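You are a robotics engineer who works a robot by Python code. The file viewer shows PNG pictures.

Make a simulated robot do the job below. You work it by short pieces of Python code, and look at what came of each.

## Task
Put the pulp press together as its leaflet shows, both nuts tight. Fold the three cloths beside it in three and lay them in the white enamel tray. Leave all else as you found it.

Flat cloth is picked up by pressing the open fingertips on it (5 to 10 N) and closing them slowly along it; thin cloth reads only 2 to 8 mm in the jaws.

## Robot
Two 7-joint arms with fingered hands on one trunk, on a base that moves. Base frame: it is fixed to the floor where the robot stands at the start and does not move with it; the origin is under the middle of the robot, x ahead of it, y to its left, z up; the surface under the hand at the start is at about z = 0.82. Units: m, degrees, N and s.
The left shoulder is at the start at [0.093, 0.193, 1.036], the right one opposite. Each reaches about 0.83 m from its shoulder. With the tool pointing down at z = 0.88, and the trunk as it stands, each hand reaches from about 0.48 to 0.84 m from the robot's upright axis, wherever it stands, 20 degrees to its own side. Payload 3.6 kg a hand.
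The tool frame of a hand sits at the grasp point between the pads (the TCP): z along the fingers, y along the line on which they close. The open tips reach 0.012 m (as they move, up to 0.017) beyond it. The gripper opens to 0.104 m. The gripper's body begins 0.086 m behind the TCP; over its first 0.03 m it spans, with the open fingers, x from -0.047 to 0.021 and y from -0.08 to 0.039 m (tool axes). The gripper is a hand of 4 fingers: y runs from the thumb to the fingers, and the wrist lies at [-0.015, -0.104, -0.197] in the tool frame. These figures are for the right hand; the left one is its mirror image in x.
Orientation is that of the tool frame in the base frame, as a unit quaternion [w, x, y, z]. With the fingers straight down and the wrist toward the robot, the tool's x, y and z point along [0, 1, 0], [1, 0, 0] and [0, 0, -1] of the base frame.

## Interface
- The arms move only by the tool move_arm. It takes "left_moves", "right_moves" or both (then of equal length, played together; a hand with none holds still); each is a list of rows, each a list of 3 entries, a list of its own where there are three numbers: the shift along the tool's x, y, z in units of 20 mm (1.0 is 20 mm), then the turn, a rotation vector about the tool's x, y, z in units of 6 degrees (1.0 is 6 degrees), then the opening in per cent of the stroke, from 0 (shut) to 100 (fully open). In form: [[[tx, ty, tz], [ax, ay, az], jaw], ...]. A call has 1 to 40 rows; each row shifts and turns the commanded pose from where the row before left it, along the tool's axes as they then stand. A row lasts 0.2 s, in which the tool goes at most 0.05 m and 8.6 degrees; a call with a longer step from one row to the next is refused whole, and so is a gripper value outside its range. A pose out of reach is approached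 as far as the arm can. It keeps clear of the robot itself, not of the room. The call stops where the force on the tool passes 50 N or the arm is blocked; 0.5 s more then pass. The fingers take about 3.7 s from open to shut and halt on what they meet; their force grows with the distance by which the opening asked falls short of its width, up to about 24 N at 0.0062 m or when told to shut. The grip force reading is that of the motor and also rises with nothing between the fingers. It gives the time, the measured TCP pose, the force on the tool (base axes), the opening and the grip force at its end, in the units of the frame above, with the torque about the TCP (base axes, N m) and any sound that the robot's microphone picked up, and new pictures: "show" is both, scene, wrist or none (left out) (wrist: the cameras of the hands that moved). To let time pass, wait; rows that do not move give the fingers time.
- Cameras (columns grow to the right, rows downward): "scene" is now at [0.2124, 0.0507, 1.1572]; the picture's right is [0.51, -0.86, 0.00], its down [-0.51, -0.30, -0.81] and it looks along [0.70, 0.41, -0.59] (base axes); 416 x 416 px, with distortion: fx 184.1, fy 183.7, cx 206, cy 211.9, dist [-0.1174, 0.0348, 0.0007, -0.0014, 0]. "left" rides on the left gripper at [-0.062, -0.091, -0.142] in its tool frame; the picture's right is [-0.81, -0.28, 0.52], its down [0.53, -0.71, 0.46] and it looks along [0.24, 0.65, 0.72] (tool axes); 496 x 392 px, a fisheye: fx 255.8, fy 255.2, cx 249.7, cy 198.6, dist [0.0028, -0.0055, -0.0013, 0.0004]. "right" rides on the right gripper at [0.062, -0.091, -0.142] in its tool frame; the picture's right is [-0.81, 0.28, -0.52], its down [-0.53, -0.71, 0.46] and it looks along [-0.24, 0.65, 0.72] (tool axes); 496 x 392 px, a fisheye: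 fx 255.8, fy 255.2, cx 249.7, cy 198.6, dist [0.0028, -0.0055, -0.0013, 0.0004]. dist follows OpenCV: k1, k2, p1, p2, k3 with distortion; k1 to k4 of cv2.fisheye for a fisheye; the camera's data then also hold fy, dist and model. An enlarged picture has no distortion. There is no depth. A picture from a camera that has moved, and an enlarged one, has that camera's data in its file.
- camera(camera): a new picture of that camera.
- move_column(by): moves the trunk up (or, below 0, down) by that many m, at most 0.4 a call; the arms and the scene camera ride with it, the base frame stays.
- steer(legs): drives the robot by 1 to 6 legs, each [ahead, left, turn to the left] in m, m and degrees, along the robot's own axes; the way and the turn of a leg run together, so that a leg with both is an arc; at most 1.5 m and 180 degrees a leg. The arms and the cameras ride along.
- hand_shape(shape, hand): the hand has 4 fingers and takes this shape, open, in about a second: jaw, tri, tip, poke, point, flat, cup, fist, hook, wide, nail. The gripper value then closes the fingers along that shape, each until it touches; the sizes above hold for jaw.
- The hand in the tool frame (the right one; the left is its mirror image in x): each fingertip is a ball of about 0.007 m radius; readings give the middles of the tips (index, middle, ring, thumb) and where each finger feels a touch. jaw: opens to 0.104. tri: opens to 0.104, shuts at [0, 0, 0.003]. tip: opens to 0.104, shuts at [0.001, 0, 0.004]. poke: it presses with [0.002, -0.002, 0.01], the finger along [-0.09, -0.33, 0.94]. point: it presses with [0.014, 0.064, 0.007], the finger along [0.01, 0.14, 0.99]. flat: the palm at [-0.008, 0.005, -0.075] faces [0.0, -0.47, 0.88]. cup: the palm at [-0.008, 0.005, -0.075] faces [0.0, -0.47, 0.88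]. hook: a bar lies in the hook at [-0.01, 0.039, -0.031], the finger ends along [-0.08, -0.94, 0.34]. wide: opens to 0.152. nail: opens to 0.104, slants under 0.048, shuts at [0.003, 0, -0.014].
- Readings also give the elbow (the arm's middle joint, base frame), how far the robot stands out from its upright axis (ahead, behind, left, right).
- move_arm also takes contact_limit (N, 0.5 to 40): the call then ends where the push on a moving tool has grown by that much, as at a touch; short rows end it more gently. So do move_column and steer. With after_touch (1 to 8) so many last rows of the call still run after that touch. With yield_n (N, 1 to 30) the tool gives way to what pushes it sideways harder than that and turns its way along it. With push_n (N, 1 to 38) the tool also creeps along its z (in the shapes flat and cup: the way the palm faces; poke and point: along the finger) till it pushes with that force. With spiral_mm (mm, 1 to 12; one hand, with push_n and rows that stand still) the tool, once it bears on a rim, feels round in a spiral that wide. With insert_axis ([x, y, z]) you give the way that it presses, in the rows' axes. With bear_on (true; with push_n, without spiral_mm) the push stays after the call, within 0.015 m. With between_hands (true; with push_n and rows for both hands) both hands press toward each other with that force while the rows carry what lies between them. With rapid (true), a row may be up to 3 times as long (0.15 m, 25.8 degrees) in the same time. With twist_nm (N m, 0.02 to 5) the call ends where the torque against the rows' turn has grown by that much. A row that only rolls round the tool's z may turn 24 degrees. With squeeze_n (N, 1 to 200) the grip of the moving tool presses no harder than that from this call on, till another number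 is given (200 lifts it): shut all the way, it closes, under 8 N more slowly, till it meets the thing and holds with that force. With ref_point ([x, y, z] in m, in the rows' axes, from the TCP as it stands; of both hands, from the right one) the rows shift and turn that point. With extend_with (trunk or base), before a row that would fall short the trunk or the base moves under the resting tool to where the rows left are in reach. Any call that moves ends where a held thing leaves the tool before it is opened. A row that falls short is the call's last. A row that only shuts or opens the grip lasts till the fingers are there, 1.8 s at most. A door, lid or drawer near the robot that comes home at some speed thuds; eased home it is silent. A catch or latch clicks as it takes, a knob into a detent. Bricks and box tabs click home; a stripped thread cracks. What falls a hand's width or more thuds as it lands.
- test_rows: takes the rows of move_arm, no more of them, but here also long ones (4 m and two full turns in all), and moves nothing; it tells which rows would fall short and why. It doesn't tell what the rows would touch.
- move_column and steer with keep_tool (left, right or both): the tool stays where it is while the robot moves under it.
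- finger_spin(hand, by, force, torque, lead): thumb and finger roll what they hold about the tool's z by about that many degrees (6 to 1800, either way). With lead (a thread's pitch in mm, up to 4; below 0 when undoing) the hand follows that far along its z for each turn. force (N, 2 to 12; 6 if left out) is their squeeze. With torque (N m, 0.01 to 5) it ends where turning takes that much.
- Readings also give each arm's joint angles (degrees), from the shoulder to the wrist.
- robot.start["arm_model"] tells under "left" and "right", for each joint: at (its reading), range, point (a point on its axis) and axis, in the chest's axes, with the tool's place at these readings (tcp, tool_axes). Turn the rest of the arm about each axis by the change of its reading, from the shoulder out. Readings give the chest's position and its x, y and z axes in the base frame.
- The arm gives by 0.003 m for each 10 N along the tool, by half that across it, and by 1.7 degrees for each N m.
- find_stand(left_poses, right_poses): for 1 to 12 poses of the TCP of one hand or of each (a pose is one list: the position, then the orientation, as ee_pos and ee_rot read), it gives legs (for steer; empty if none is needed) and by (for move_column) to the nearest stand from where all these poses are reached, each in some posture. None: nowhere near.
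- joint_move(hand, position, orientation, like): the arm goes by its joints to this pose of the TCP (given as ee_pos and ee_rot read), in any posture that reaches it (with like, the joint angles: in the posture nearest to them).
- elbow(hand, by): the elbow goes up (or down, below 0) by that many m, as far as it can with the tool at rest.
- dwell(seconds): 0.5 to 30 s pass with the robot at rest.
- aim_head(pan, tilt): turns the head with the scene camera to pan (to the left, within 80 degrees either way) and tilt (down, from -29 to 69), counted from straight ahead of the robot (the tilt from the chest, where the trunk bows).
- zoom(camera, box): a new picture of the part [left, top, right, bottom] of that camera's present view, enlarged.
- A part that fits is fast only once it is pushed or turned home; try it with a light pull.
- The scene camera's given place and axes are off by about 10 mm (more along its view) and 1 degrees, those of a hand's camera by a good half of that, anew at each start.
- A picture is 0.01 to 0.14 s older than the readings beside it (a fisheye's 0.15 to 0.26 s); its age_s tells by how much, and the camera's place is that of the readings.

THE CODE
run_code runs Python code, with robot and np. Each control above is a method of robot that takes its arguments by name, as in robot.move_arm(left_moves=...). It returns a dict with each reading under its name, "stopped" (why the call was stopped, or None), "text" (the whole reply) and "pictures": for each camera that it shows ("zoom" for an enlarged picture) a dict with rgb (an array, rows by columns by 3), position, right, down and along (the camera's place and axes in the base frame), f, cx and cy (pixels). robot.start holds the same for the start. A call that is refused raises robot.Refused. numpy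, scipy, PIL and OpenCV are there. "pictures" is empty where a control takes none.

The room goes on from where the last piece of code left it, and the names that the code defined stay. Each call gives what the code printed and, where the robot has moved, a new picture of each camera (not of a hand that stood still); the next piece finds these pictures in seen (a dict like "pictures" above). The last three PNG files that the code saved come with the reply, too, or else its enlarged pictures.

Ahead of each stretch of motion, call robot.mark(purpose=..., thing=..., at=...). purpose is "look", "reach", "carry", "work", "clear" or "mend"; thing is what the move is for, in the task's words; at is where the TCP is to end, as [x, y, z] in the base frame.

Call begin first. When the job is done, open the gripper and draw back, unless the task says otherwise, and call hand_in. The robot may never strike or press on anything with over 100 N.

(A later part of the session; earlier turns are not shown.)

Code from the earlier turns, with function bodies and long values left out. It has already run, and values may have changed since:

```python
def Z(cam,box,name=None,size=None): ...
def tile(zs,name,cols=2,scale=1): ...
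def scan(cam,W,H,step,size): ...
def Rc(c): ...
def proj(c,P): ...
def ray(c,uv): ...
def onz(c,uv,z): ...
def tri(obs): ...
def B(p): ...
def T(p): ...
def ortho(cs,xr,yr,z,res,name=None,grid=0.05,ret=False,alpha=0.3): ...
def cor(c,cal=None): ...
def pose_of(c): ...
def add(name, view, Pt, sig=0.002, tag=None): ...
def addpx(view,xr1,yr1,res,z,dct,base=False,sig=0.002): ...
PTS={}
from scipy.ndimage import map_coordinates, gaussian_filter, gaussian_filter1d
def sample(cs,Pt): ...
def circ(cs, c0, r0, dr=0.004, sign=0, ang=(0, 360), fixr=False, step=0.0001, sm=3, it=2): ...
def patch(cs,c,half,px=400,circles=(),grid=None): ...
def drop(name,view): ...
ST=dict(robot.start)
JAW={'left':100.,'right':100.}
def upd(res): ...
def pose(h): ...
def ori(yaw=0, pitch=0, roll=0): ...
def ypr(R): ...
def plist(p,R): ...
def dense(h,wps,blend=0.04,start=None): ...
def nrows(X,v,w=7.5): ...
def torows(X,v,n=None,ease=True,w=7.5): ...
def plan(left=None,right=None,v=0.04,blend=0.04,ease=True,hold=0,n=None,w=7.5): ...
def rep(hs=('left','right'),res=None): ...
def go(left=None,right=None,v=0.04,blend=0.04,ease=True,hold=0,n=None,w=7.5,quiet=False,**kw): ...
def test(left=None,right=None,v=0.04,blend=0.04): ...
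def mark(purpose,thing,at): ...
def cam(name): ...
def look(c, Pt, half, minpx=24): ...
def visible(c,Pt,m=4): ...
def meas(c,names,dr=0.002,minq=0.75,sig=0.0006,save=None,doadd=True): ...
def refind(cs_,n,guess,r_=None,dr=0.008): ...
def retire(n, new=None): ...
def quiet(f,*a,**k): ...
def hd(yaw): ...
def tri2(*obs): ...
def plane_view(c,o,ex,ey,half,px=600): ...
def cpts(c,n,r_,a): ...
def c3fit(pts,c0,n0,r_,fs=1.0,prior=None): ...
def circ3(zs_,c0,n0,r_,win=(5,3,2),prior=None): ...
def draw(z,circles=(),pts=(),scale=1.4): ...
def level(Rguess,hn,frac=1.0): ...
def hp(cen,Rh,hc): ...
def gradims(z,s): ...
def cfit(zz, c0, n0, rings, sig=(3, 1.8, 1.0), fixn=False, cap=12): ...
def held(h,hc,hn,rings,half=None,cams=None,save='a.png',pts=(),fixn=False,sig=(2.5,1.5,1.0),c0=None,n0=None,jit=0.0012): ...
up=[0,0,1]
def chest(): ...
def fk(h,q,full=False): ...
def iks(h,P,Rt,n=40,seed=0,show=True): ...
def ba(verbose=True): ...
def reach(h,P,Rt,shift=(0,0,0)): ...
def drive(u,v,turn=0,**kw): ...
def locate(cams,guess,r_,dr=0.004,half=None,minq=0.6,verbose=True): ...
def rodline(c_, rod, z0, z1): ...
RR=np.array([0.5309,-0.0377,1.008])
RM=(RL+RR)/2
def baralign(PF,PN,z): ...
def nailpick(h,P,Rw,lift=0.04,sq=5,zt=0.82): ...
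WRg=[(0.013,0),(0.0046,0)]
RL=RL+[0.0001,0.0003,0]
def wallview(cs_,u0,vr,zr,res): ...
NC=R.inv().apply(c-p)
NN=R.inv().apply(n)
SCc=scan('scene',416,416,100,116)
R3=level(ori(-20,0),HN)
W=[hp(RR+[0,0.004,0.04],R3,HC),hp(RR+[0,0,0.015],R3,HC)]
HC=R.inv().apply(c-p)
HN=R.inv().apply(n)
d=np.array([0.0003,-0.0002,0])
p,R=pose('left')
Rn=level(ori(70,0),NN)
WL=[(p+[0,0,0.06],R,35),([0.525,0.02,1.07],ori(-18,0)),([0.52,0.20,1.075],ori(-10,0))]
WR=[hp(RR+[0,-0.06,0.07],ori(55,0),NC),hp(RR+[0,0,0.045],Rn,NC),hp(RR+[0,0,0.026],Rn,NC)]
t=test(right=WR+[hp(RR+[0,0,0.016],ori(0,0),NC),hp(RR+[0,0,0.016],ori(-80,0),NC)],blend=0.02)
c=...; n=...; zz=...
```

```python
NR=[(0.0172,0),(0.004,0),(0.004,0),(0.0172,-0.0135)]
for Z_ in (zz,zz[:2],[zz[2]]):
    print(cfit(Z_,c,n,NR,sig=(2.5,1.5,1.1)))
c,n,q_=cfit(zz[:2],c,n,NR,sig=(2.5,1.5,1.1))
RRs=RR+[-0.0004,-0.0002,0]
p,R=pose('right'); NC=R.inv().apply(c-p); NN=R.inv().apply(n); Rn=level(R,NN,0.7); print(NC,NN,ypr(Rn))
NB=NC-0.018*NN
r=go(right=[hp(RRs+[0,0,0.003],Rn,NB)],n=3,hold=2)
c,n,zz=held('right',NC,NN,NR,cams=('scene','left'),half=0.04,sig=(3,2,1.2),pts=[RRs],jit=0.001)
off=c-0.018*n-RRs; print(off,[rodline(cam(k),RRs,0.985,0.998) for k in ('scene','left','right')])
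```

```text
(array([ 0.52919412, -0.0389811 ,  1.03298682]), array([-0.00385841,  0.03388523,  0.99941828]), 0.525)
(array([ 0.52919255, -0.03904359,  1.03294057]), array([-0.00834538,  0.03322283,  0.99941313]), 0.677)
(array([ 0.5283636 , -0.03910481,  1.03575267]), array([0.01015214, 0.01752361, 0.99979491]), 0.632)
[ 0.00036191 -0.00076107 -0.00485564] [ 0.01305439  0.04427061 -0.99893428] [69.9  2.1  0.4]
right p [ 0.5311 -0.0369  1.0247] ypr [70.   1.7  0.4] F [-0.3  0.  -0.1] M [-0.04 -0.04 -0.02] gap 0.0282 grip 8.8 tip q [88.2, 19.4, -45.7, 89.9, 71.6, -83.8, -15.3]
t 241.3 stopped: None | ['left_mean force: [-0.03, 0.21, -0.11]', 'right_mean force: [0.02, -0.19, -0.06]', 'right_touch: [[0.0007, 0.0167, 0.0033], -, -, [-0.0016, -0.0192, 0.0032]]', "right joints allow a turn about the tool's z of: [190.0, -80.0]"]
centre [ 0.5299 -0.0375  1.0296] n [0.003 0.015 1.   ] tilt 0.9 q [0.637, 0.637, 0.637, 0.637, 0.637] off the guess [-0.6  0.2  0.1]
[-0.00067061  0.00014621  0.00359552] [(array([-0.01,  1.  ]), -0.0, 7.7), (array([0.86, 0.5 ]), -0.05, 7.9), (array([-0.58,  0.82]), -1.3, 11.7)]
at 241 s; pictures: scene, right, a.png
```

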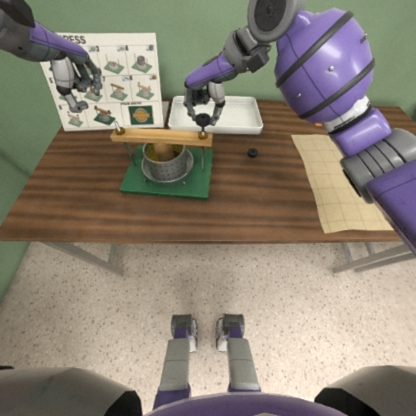

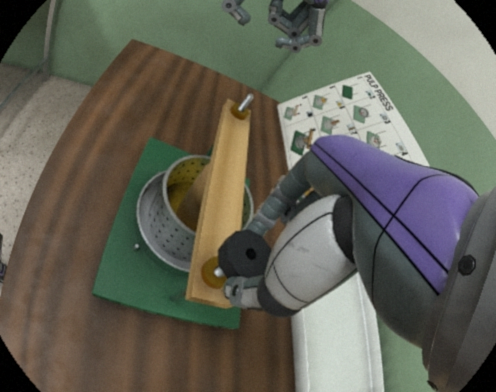

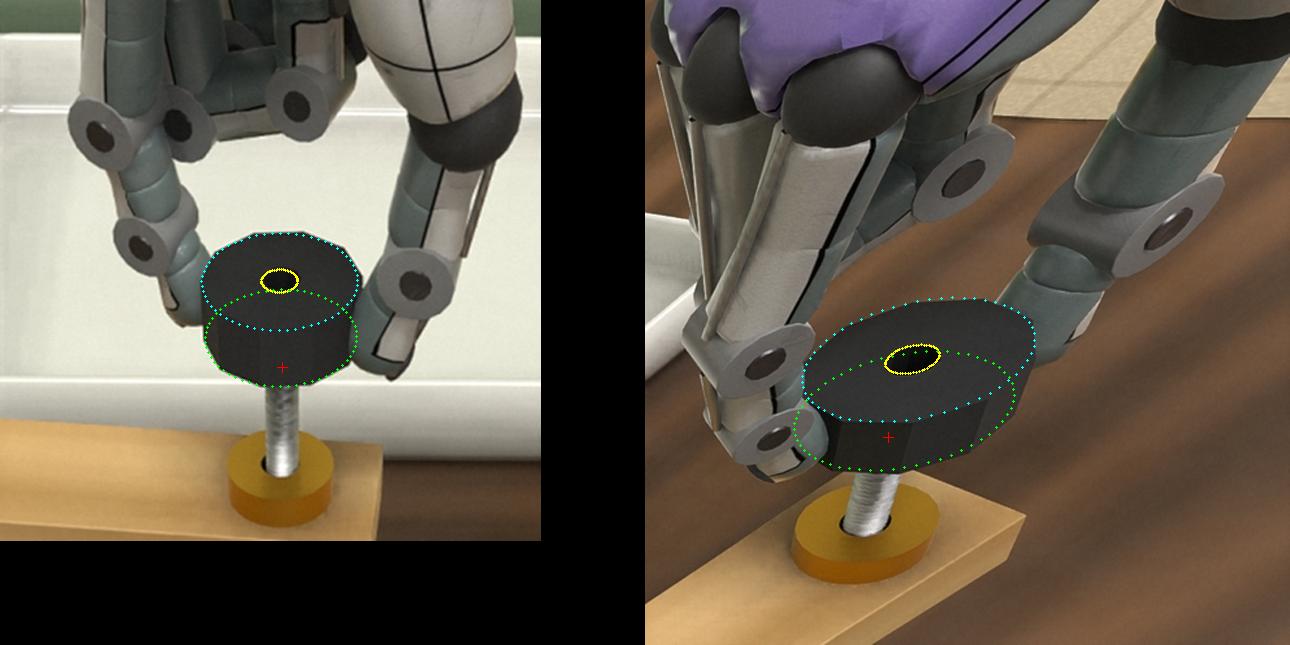

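```python
p,R=pose('right'); NC=R.inv().apply(c-p); NN=R.inv().apply(n); d=-np.r_[off[:2],0]*0.8
mark('work','nut',RR+[0,0,-0.013])
r=go(right=[(p+d+[0,0,-0.0015],),(p+d+[0,0,-0.010],)],v=0.0015,blend=0.001,contact_limit=3)
p,R=pose('right'); print(p+R.apply(NC))
c,n,zz=held('right',NC,NN,NR,cams=('scene','left'),half=0.04,sig=(3,2,1.2),pts=[RRs],jit=0.001)
print(c-0.018*n-RRs)
```

```text
right p [ 0.5315 -0.0367  1.015 ] ypr [70.   1.7  0.4] F [0.2 0.2 0. ] M [-0.05 -0.    0.02] gap 0.0282 grip 8.9 tip q [87.2, 19.5, -46.0, 89.8, 71.1, -83.0, -15.9]
t 243.4 stopped: None | ['right_touch: [[0.0006, 0.0163, 0.0036], -, -, [-0.0006, -0.0188, 0.0032]]', "right joints allow a turn about the tool's z of: [190.0, -80.0]"]
[ 0.53030645 -0.03722635  1.01989351]
centre [ 0.5306 -0.0376  1.02  ] n [-0.004  0.017  1.   ] tilt 1.0 q [0.713, 0.713, 0.713, 0.713, 0.713] off the guess [ 0.3 -0.4  0.1]
[ 0.00022655 -0.00005242 -0.00597177]
at 243 s; pictures: scene, right, a.png
```

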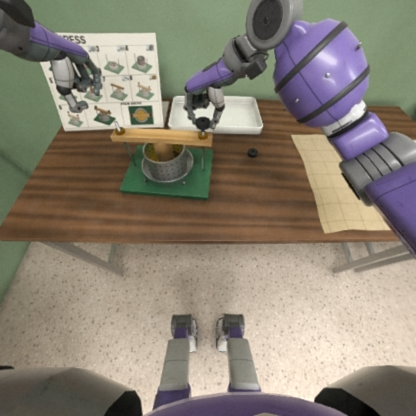

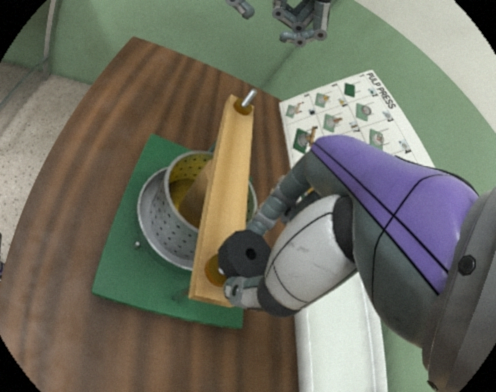

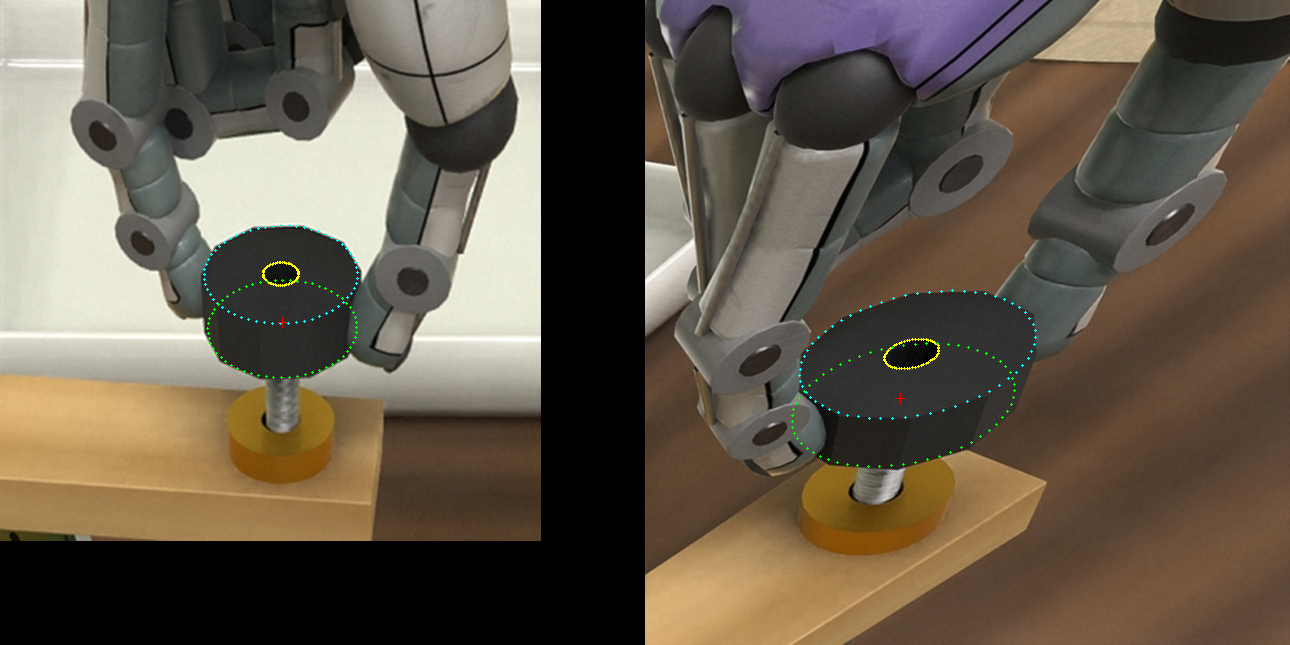

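```python
p,R=pose('right')
r=go(right=[(p+[0,0,-0.021],)],v=0.002,blend=0.001,contact_limit=3)
p,R=pose('right'); print(p+R.apply(NC))
c,n,zz=held('right',NC,NN,NR,cams=('scene','left'),half=0.04,sig=(3,2,1.2),pts=[RRs],jit=0.001)
print(c-0.018*n-RRs)
```

```text
right p [ 0.5313 -0.0367  1.0014] ypr [70.   1.7  0.4] F [ 0.1 -0.5  0.9] M [0.05 0.05 0.05] gap 0.0285 grip 8.6 tip q [85.7, 19.7, -46.4, 89.9, 70.3, -81.7, -16.7]
t 246.0 stopped: stopped in row 11 (right hand): the force on the tool changed by as much as was asked; the commanded pose now lies on the row's line, as far along as the tool got | ['right_touch: [[0.0005, 0.0162, 0.0042], -, -, [-0.0013, -0.0194, 0.0025]]', "right joints allow a turn about the tool's z of: [190.0, -80.0]", "stopped in row 11 (right hand): the force on the tool changed by as much as was asked; the commanded pose now lies on the row's line, as far along as the tool got"]
[ 0.53008379 -0.03724687  1.00629351]
centre [ 0.5301 -0.0374  1.0068] n [-0.013  0.012  1.   ] tilt 1.0 q [0.691, 0.691, 0.691, 0.691, 0.691] off the guess [-0.  -0.1  0.5]
[-0.00021114  0.000301   -0.0192281 ]
at 246 s; pictures: scene, right, a.png
```

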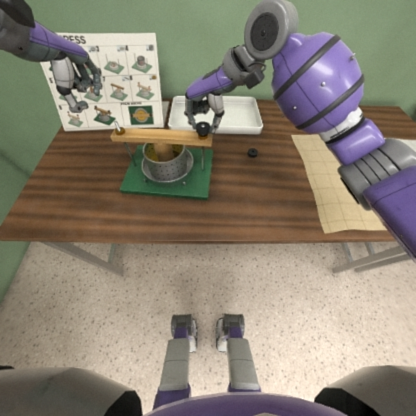

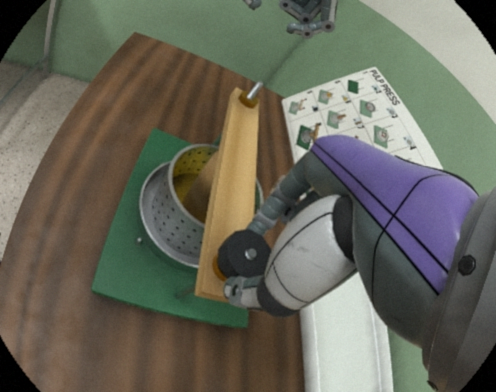

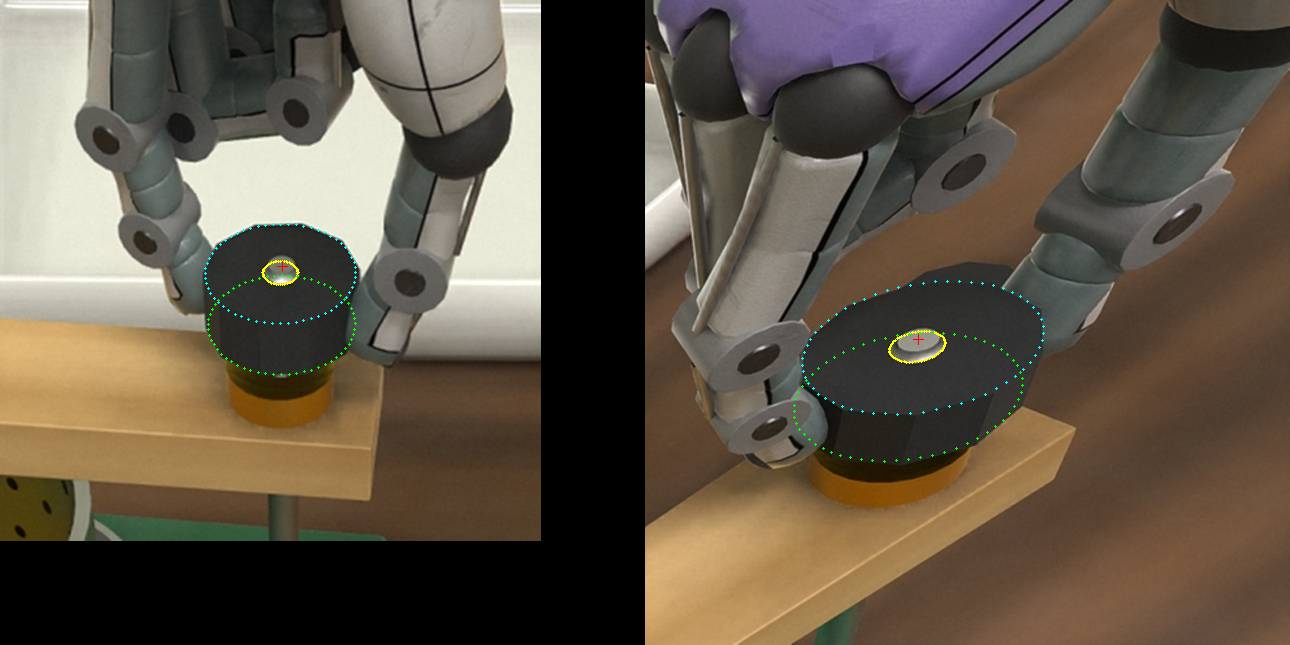

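```python
z0=c[2]
r=upd(robot.finger_spin(hand='right',by=720,lead=1.25,force=6,torque=0.12)); rep(['right'],r)
def nutz(rod,guess,cams=('scene','left'),save='a.png'):
    c,n,zz=held('right',None,None,[(0.0172,0),(0.0172,-0.0135)],cams=cams,half=0.04,sig=(4,2,1.2),pts=[rod],jit=0.0005,c0=np.r_[rod[:2],guess],n0=[0,0,1],fixn=True,save=save)
    return c[2]
z1=nutz(RRs,z0-0.0025); print(z0-z1)
```

```text
right p [ 0.5315 -0.0368  0.999 ] ypr [70.   1.7  0.4] F [ 0.6 -0.1  0. ] M [0.01 0.06 0.06] gap 0.0327 grip 0.1 tip q [85.4, 19.7, -46.5, 89.8, 70.2, -81.5, -16.8]
t 285.9 stopped: None | ['fingers rolled: 723.0', 'strokes: 20']
centre [ 0.5298 -0.0374  1.0032] n [0. 0. 1.] tilt 0.0 q [0.502, 0.502, 0.502, 0.502, 0.502] off the guess [-0.7  0.5 -1.1]
0.003552515690743663
at 286 s; pictures: scene, right, a.png
```

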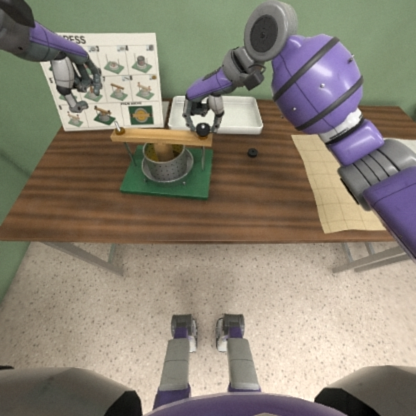

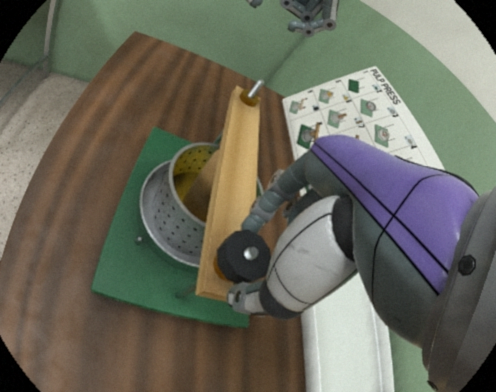

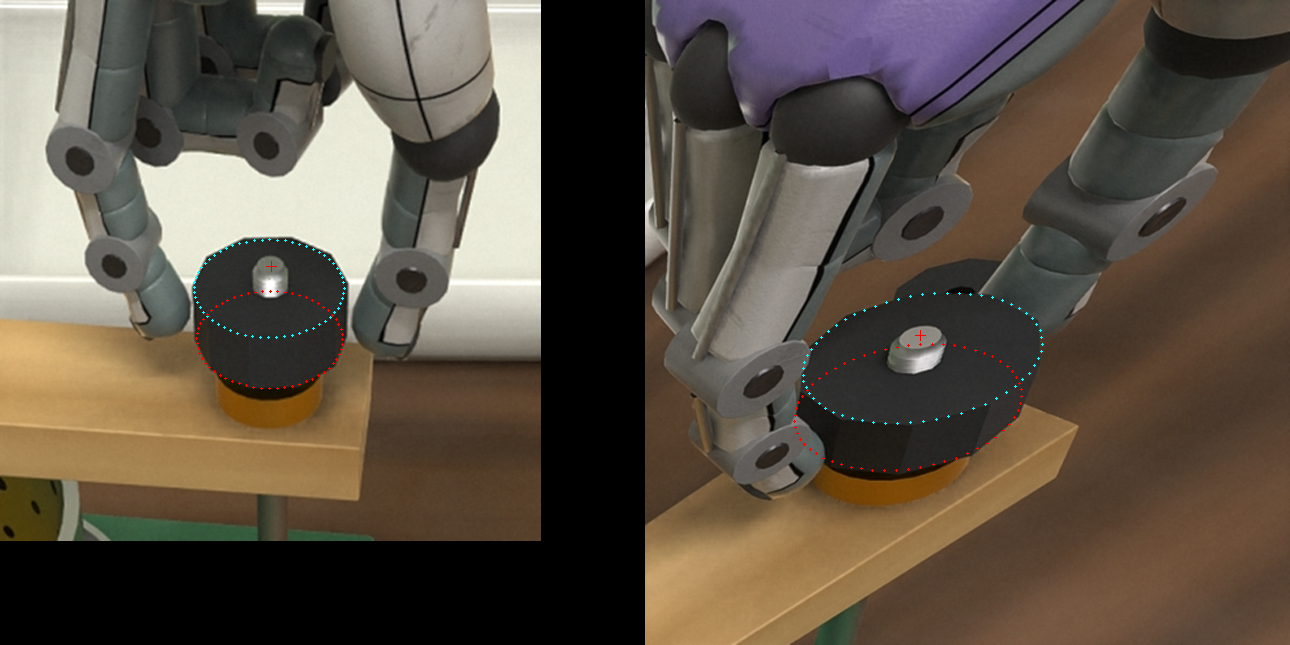

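```python
r=upd(robot.finger_spin(hand='right',by=720,lead=1.7,force=6,torque=0.1)); rep(['right'],r)
z2=nutz(RRs,z1-0.003); print(z1-z2)
cs=cam('scene'); cl=cam('left')
P_,ims=locate((cs,cl),np.r_[RL[:2],0.982],0.013,dr=0.001,minq=0.3)
tile([look(cs,RM-[0,0,0.03],0.15)]+ims,'b.png',3)
```

```text
right p [ 0.5315 -0.0369  0.9969] ypr [70.2  1.7  0.3] F [ 0.4 -0.1 -0.2] M [0.03 0.04 0.05] gap 0.0366 grip 0.0 tip q [85.2, 19.8, -46.6, 89.7, 70.2, -81.4, -17.2]
t 306.7 stopped: the twist at the wrist rose to the torque asked for | ['left_mean force: [-0.06, 0.02, -0.1]', 'right_mean force: [0.79, -1.71, 0.17]', 'fingers rolled: 357.0', 'strokes: 9', 'stopped: the twist at the wrist rose to the torque asked for']
centre [ 0.5298 -0.0371  1.0017] n [0. 0. 1.] tilt 0.0 q [0.518, 0.518, 0.518, 0.518, 0.518] off the guess [-0.7  0.8  1.5]
0.0015365167521943501
   scene [0.5536 0.1844 0.982 ] (0.01293, 0.91, 120)
   left [0.5533 0.1845 0.982 ] (0.01292, 0.95, 120)
[0.5533 0.1844 0.9822] [0.0001, 0.0001]
at 307 s; pictures: scene, right, a.png, b.png
```

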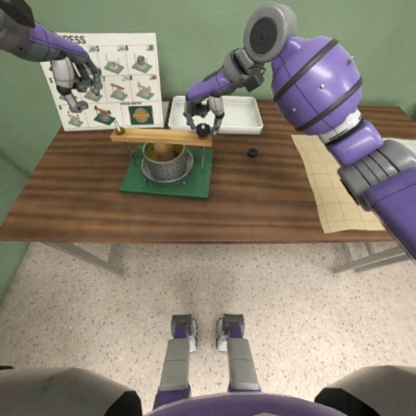

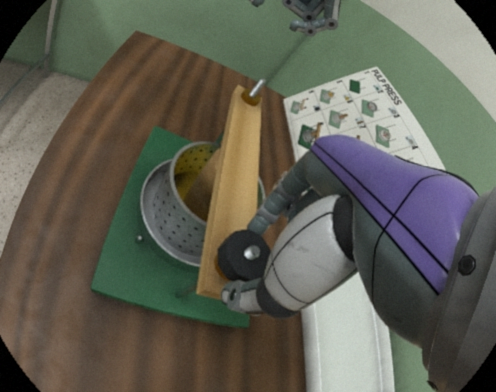

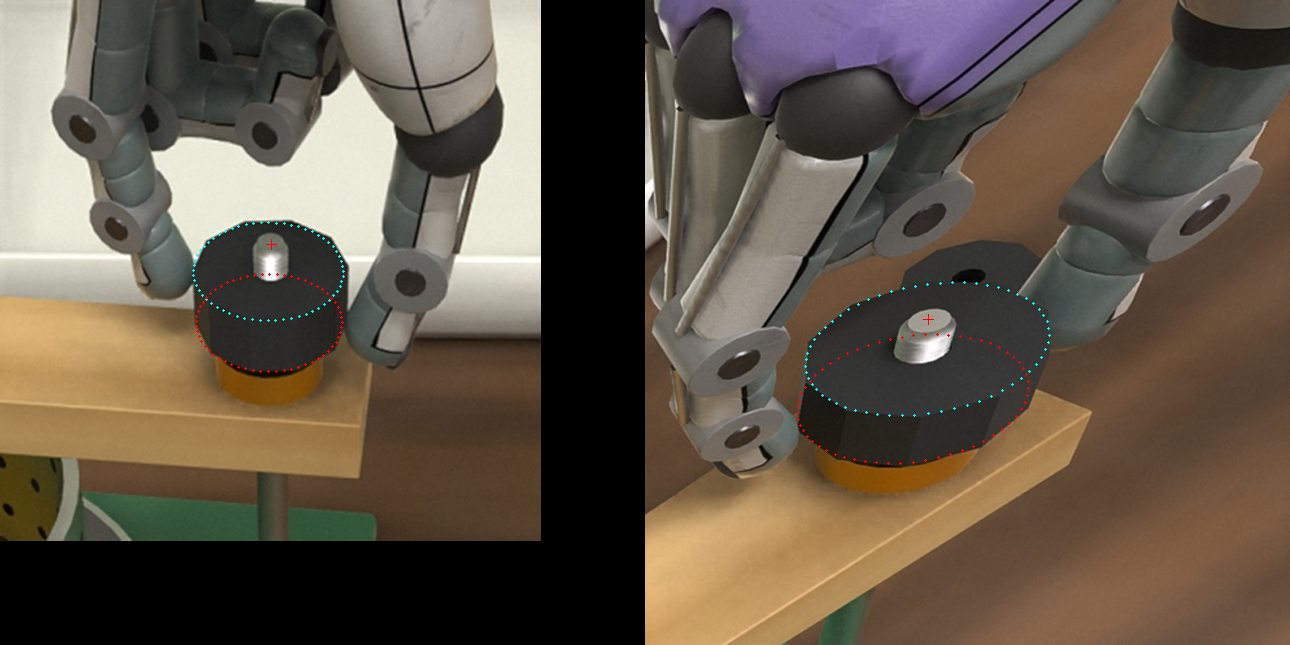

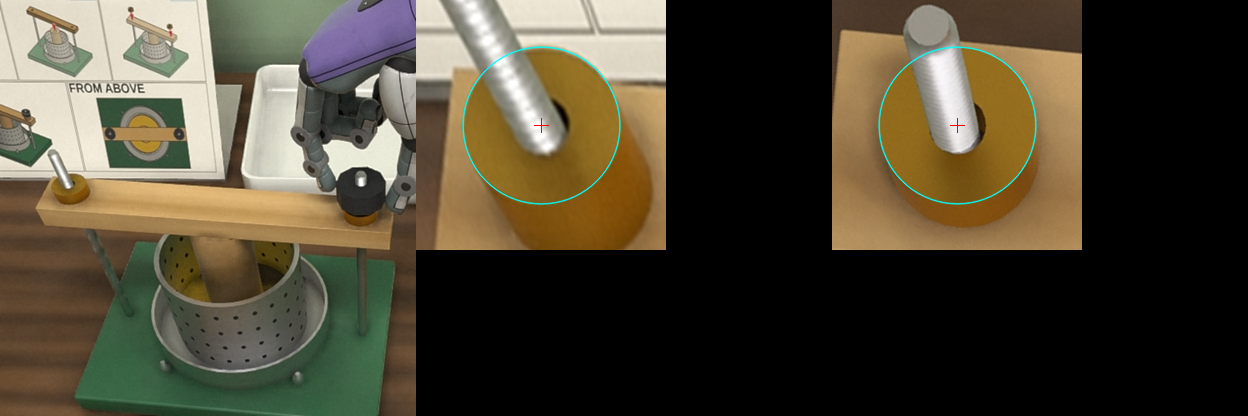

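```python
def nutang(c_,rod,z):
    zz_=look(c_,np.r_[rod[:2],z],0.03); a=np.radians(np.arange(0,360,2.)); rs=np.arange(0.0155,0.0195,0.00005)
    f=circ([zz_],np.r_[rod[:2],z],0.0175,dr=0.0015,ang=(-80,80),fixr=True)
    Pt=np.stack([rod[0]+np.cos(a)[:,None]*rs,rod[1]+np.sin(a)[:,None]*rs,np.full((len(a),len(rs)),z)],-1)
    v=np.nan_to_num(sample([zz_],Pt)); g=np.linalg.norm(gaussian_filter1d(v,3,axis=1,order=1),axis=2); rr=rs[g.argmax(1)]; w=g.max(1); w=(w>np.percentile(w,55))*1.
    A=np.c_[np.ones(len(a)),np.cos(a),np.sin(a),np.cos(10*a),np.sin(10*a)]*w[:,None]; s=np.linalg.lstsq(A,rr*w,rcond=None)[0]
    return round(float(np.degrees(np.arctan2(s[4],s[3]))/10%36),1),round(float(np.hypot(s[3],s[4])*1000),2)
print(nutang(cs,RRs,z2))
r=upd(robot.finger_spin(hand='right',by=360,lead=1.5,force=10,torque=0.25)); rep(['right'],r)
z3=nutz(RRs,z2-0.001); print(z2-z3)
cs=cam('scene'); cl=cam('left'); print(nutang(cs,RRs,z3))
P_,ims=locate((cs,cl),np.r_[RL[:2],0.982],0.013,dr=0.001,minq=0.3)
```

```text
(19.6, 0.29)
right p [ 0.5342 -0.0184  0.995 ] ypr [-2.5  0.1  2.6] F [0.2 2.3 0.2] M [ 0.01 -0.    0.  ] gap 0.0051 grip 0.0 tip q [81.4, 7.3, -51.2, 100.5, 20.5, -105.8, 58.3]
t 359.6 stopped: the grip shut on nothing | ['left_mean force: [-0.08, -0.35, 0.16]', 'right_mean force: [0.7, 3.02, 0.09]', 'fingers rolled: 251.0', 'strokes: 8', 'stopped: the grip shut on nothing']
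centre [ 0.5307 -0.038   1.0009] n [0. 0. 1.] tilt 0.0 q [0.447, 0.447, 0.447, 0.447, 0.447] off the guess [ 0.2 -0.1  0.3]
0.0007367876168702381
(23.0, 0.26)
   scene [0.5535 0.1844 0.982 ] (0.01294, 0.9, 120)
   left [0.5533 0.1846 0.982 ] (0.01292, 0.94, 120)
[0.5534 0.1845 0.982 ] [0.0001, 0.0001]
at 360 s; pictures: scene, right, a.png
```

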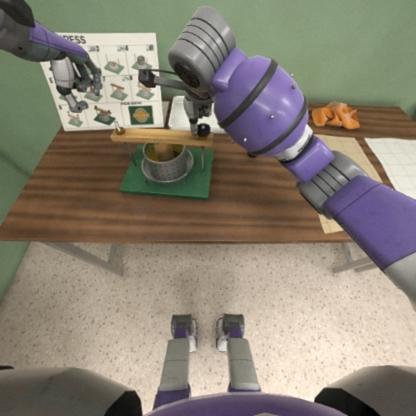

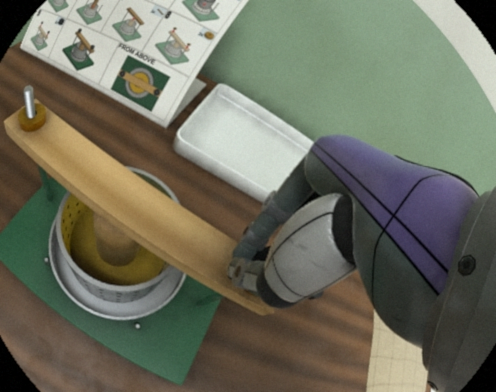

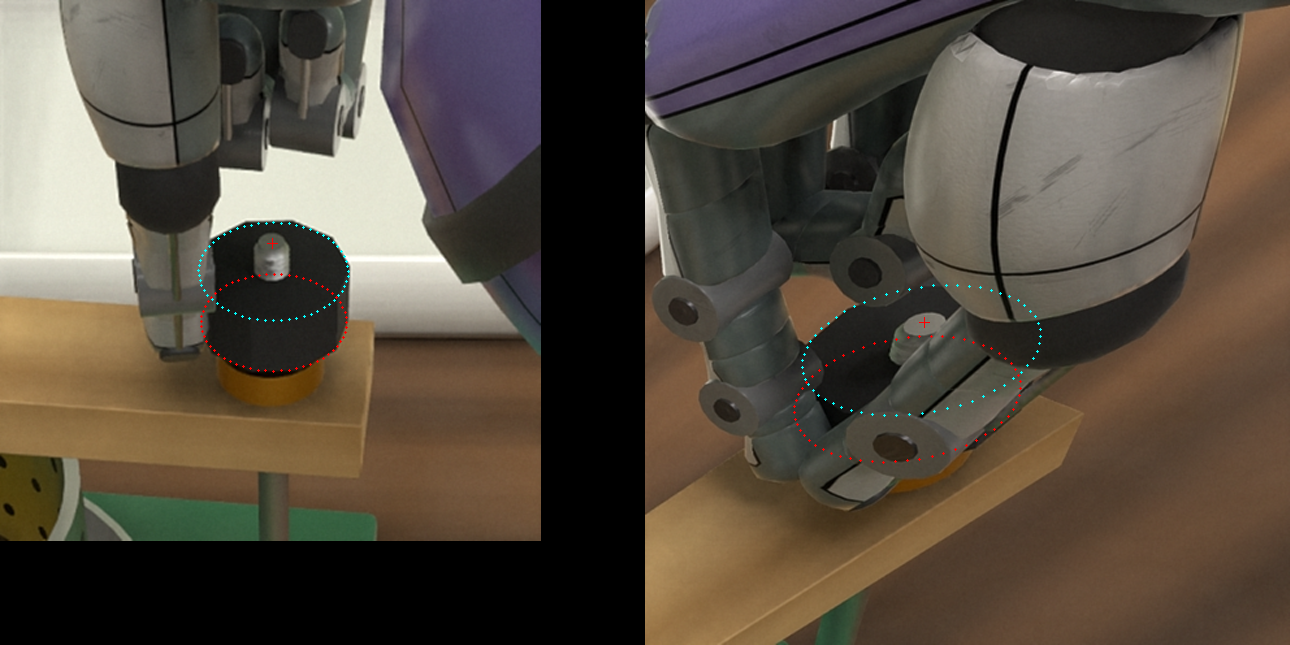

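```python
p,R=pose('right'); RRs=np.array([0.5302,-0.0376,1.008])
mark('mend','nut',RRs+[0,0,-0.0095])
r=go(right=[(p+[0,0.002,0.02],ori(5,0),20),(RRs+[0,0,0.025],ori(50,0),50)],v=0.02,blend=0.008,quiet=True,squeeze_n=200)
r=upd(robot.hand_shape(shape='tri',hand='right')); JAW['right']=100
cs=cam('scene'); A0=nutang(cs,RRs,z2); print(A0)
yw=A0[0]+18+36*np.round((58-A0[0]-18)/36); print('yaw',yw)
gn=RRs+[0,0,-0.0095]
r=go(right=[(gn+[0,0,0.02],ori(yw,0),52),(gn,ori(yw,0),46)],n=9,blend=0.004,hold=1,contact_limit=5)
r=go(right=[(None,None,0)],n=1,hold=3); print(ST['right_fingertips'])
cs=cam('scene'); cl=cam('left'); cr=cam('right'); print(nutang(cs,RRs,z2))
tile([look(c_,RRs-[0,0,0.008],0.04) for c_ in (cs,cl,cr)],'a.png',3,1.3)
```

```text
(20.4, 0.27)
yaw 74.4
right p [ 0.5305 -0.0373  0.998 ] ypr [74.8  0.2  0.3] F [0.  0.  0.1] M [-0.03 -0.02  0.02] gap 0.0447 grip 0.1 tri q [88.4, 20.0, -49.6, 87.0, 74.8, -81.5, -21.7]
t 365.9 stopped: None | ["right joints allow a turn about the tool's z of: [190.0, -70.0]"]
right p [ 0.5303 -0.0373  0.9979] ypr [74.8  0.2  0.3] F [-1.2 -0.1  0.1] M [ 0.    0.01 -0.03] gap 0.0249 grip 22.9 tri q [88.3, 20.0, -49.6, 87.0, 74.7, -81.5, -21.6]
t 368.0 stopped: None | ['left_mean force: [-0.23, -0.32, -0.12]', 'right_mean force: [-0.54, -0.15, 0.13]', 'right_touch: [[0.007, 0.0145, 0.0042], [-0.0077, 0.0146, 0.0037], -, [-0.0005, -0.019, 0.002]]', "right joints allow a turn about the tool's z of: [190.0, -70.0]"]
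[[0.0093, 0.0186, 0.0043], [-0.0081, 0.0192, 0.004], [-0.0253, -0.0058, -0.0645], [-0.0001, -0.0214, 0.0032]]
(19.5, 0.36)
at 368 s; pictures: scene, right, a.png
```

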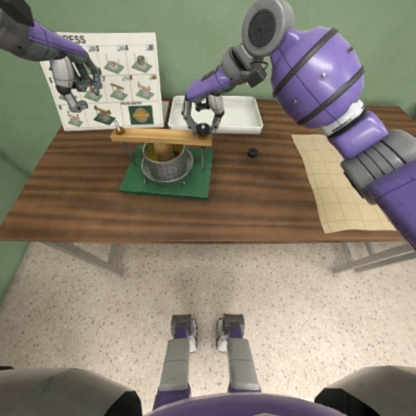

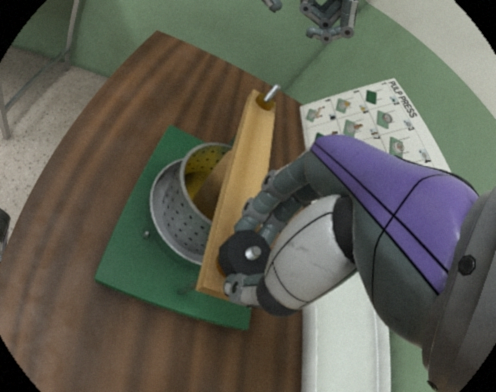

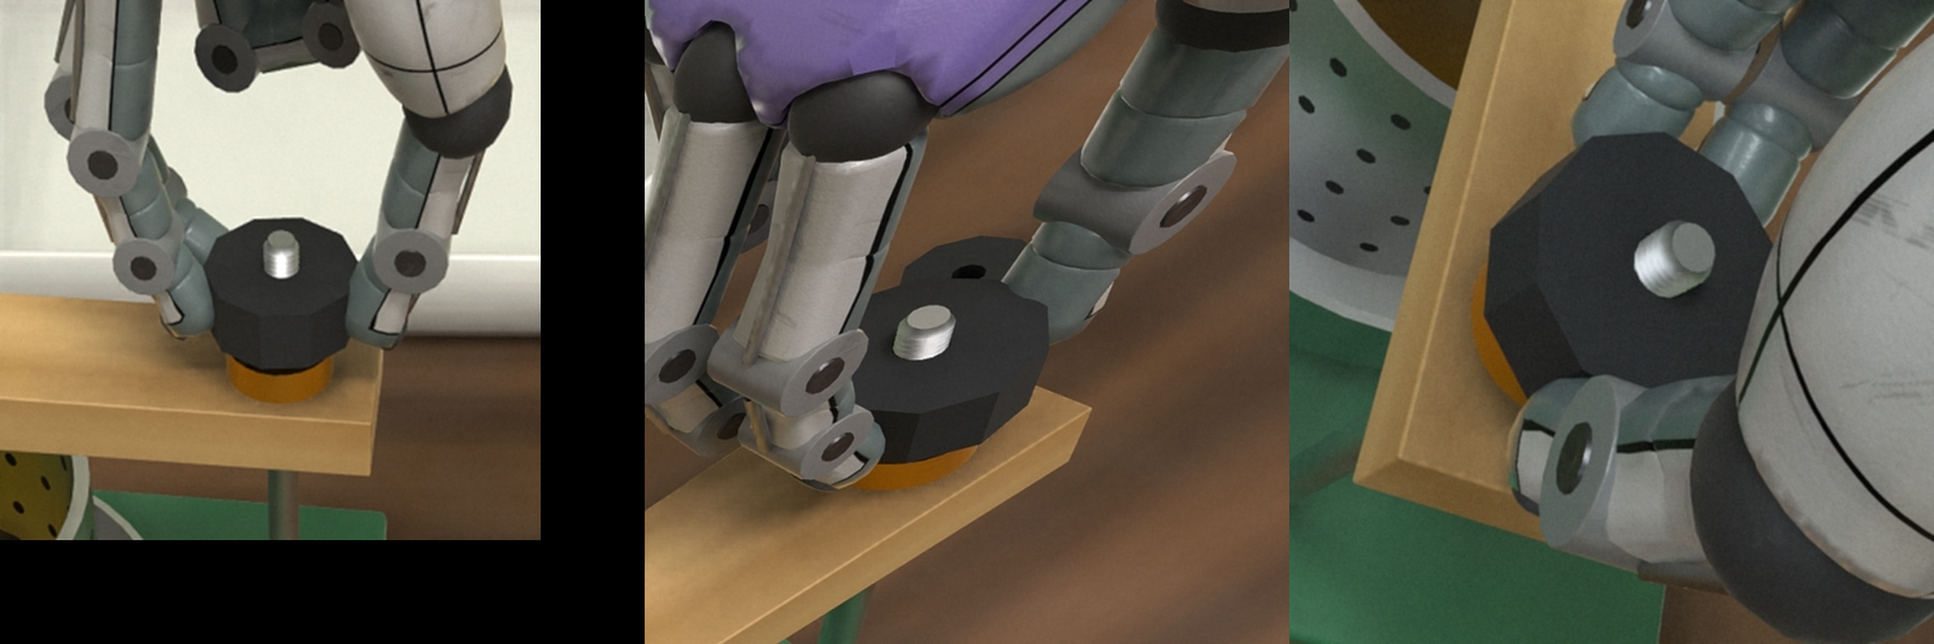

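```python
mark('work','nut',gn)
def twist(h,deg,lim,step=3):
    n=int(deg/step); res=upd(robot.move_arm(**{h+'_moves':[[[0,0,0],[0,0,step/6],0]]*n},twist_nm=lim)); rep([h],res); print(ST[h+'_fingertips']); return res
r=twist('right',45,0.35)
cs=cam('scene'); cl=cam('left'); cr=cam('right'); print(nutang(cs,RRs,z2),nutang(cl,RRs,z2))
print([rodline(c_,RL,0.988,1.002) for c_ in (cs,cl)])
tile([look(c_,RRs-[0,0,0.008],0.04) for c_ in (cs,cl,cr)],'a.png',3,1.3)
```

```text
right p [ 0.5281 -0.0357  0.9976] ypr [58.8  0.1  0.5] F [-0.   0.4  0.2] M [-0.02  0.03  0.43] gap 0.0222 grip 24.3 tri q [87.0, 22.0, -51.5, 95.1, 64.5, -79.5, -0.8]
t 369.9 stopped: stopped in row 7 (right hand): the torque grew by the amount asked; the commanded pose is now the measured one | ['right_touch: [[0.006, 0.0148, 0.0036], [-0.0076, 0.0158, 0.0041], -, [-0.0056, -0.0172, 0.0017]]', "right joints allow a turn about the tool's z of: [170.0, -90.0]", 'stopped in row 7 (right hand): the torque grew by the amount asked; the commanded pose is now the measured one']
[[0.0096, 0.0171, 0.0029], [-0.0076, 0.0193, 0.0039], [-0.025, -0.0038, -0.0661], [-0.0058, -0.021, 0.002]]
(18.7, 0.22) (17.7, 0.14)
[(array([-0.48,  0.88]), 0.22, 7.8), (array([-0.25,  0.97]), -0.1, 8.0)]
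at 370 s; pictures: scene, right, a.png
```

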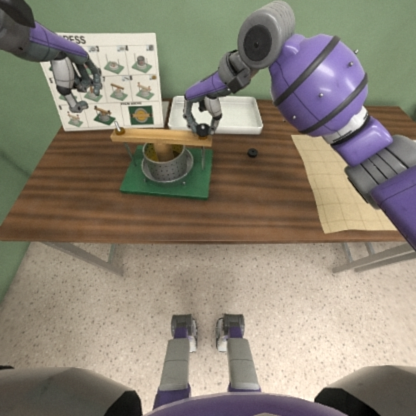

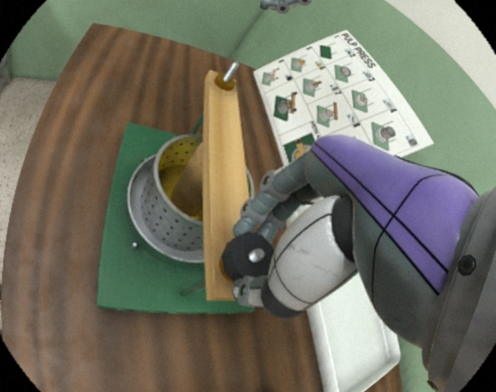

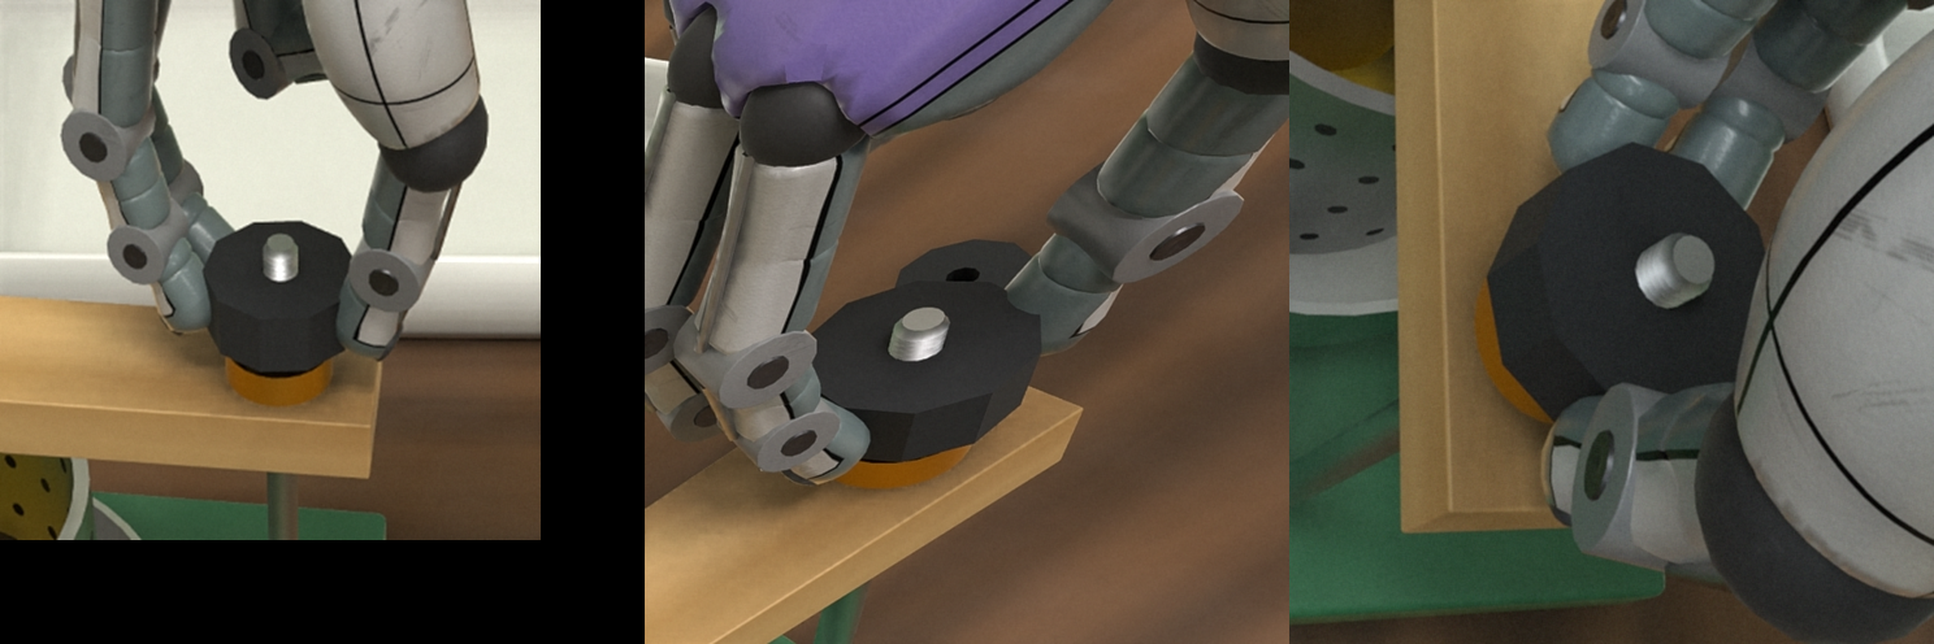

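```python
mark('clear','nut',gn+[0,0,0.05])
r=go(right=[(None,None,48)],n=1,hold=1,quiet=True)
N1=PTS['nut1'].copy(); cs=cam('scene'); A=nutang(cs,N1,0.8389); print(N1,A,nutang(cam('left'),N1,0.8389))
yw=A[0]+18+36*np.round((30-A[0]-18)/36); print(yw); Rn=ori(yw,0); g1=np.r_[N1[:2],0.8345]
p,R=pose('right')
WR=[(p+[0,0,0.04],R,55),([0.58,-0.15,1.03],ori(45,0),90),(g1+[0,0,0.12],Rn,100)]
WL=[([0.50,0.38,1.075],ori(-5,0))]
t=test(left=WL,right=WR+[(g1,),(g1+[0,0,0.15],),([0.60,-0.1,1.06],),(RL+[0,0,0.05],ori(40,0)),(RL+[0,0,-0.01],),(None,ori(55,0)),(None,ori(20,0))],blend=0.02)
if 'every row' in t['text']:
    mark('reach','nut',g1)
    r=go(left=WL,right=WR,v=0.028,blend=0.025,quiet=True)
    r=upd(robot.hand_shape(shape='tip',hand='right')); JAW['right']=100
    r=go(right=[(g1+[0,0,0.03],Rn,44)],v=0.011,hold=2)
    cs=cam('scene'); cl=cam('left'); cr=cam('right'); p,R=pose('right'); tips=p+R.apply(ST['right_fingertips'])
    f=circ([look(cr,N1,0.02)],N1,0.004,dr=0.002,it=3); print(f)
    tile([draw(look(cr,N1+[0,0,0.01],0.05),[(N1,up,0.018)],tips,1.3),look(cr,RRs-[0,0,0.02],0.03),look(cl,RRs-[0,0,0.02],0.03)],'a.png',3)
```

```text
[ 0.62330209 -0.21005707  0.83889948] (12.2, 0.33) (11.9, 0.42)
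30.2
34 rows: every row is in reach
left fingertips at the last pose, as now bent (base frame): [[0.353, 0.541, 1.088], [0.321, 0.543, 1.121], [0.314, 0.558, 1.129], [0.303, 0.527, 1.089]]
right fingertips at the last pose, as now bent (base frame): [[0.468, 0.402, 0.994], [0.48, 0.388, 0.994], [0.461, 0.35, 1.054], [0.425, 0.352, 0.995]]
right p [ 0.6242 -0.2102  0.8642] ypr [30.1  0.2 -0.4] F [ 0.2 -0.1  0.3] M [-0.02  0.02  0.02] gap 0.045 grip 0.0 tip q [75.3, 32.3, -47.7, 76.7, 53.8, -60.4, -0.9]
t 378.5 stopped: None | ['left_mean force: [0.15, -0.32, -0.03]', 'right_mean force: [0.23, -0.01, 0.21]', "right joints allow a turn about the tool's z of: [120.0, -50.0]"]
(array([ 0.62354799, -0.20983313,  0.83889948]), 0.00417, 1.0, 120)
at 379 s; pictures: scene, right, left, a.png
```

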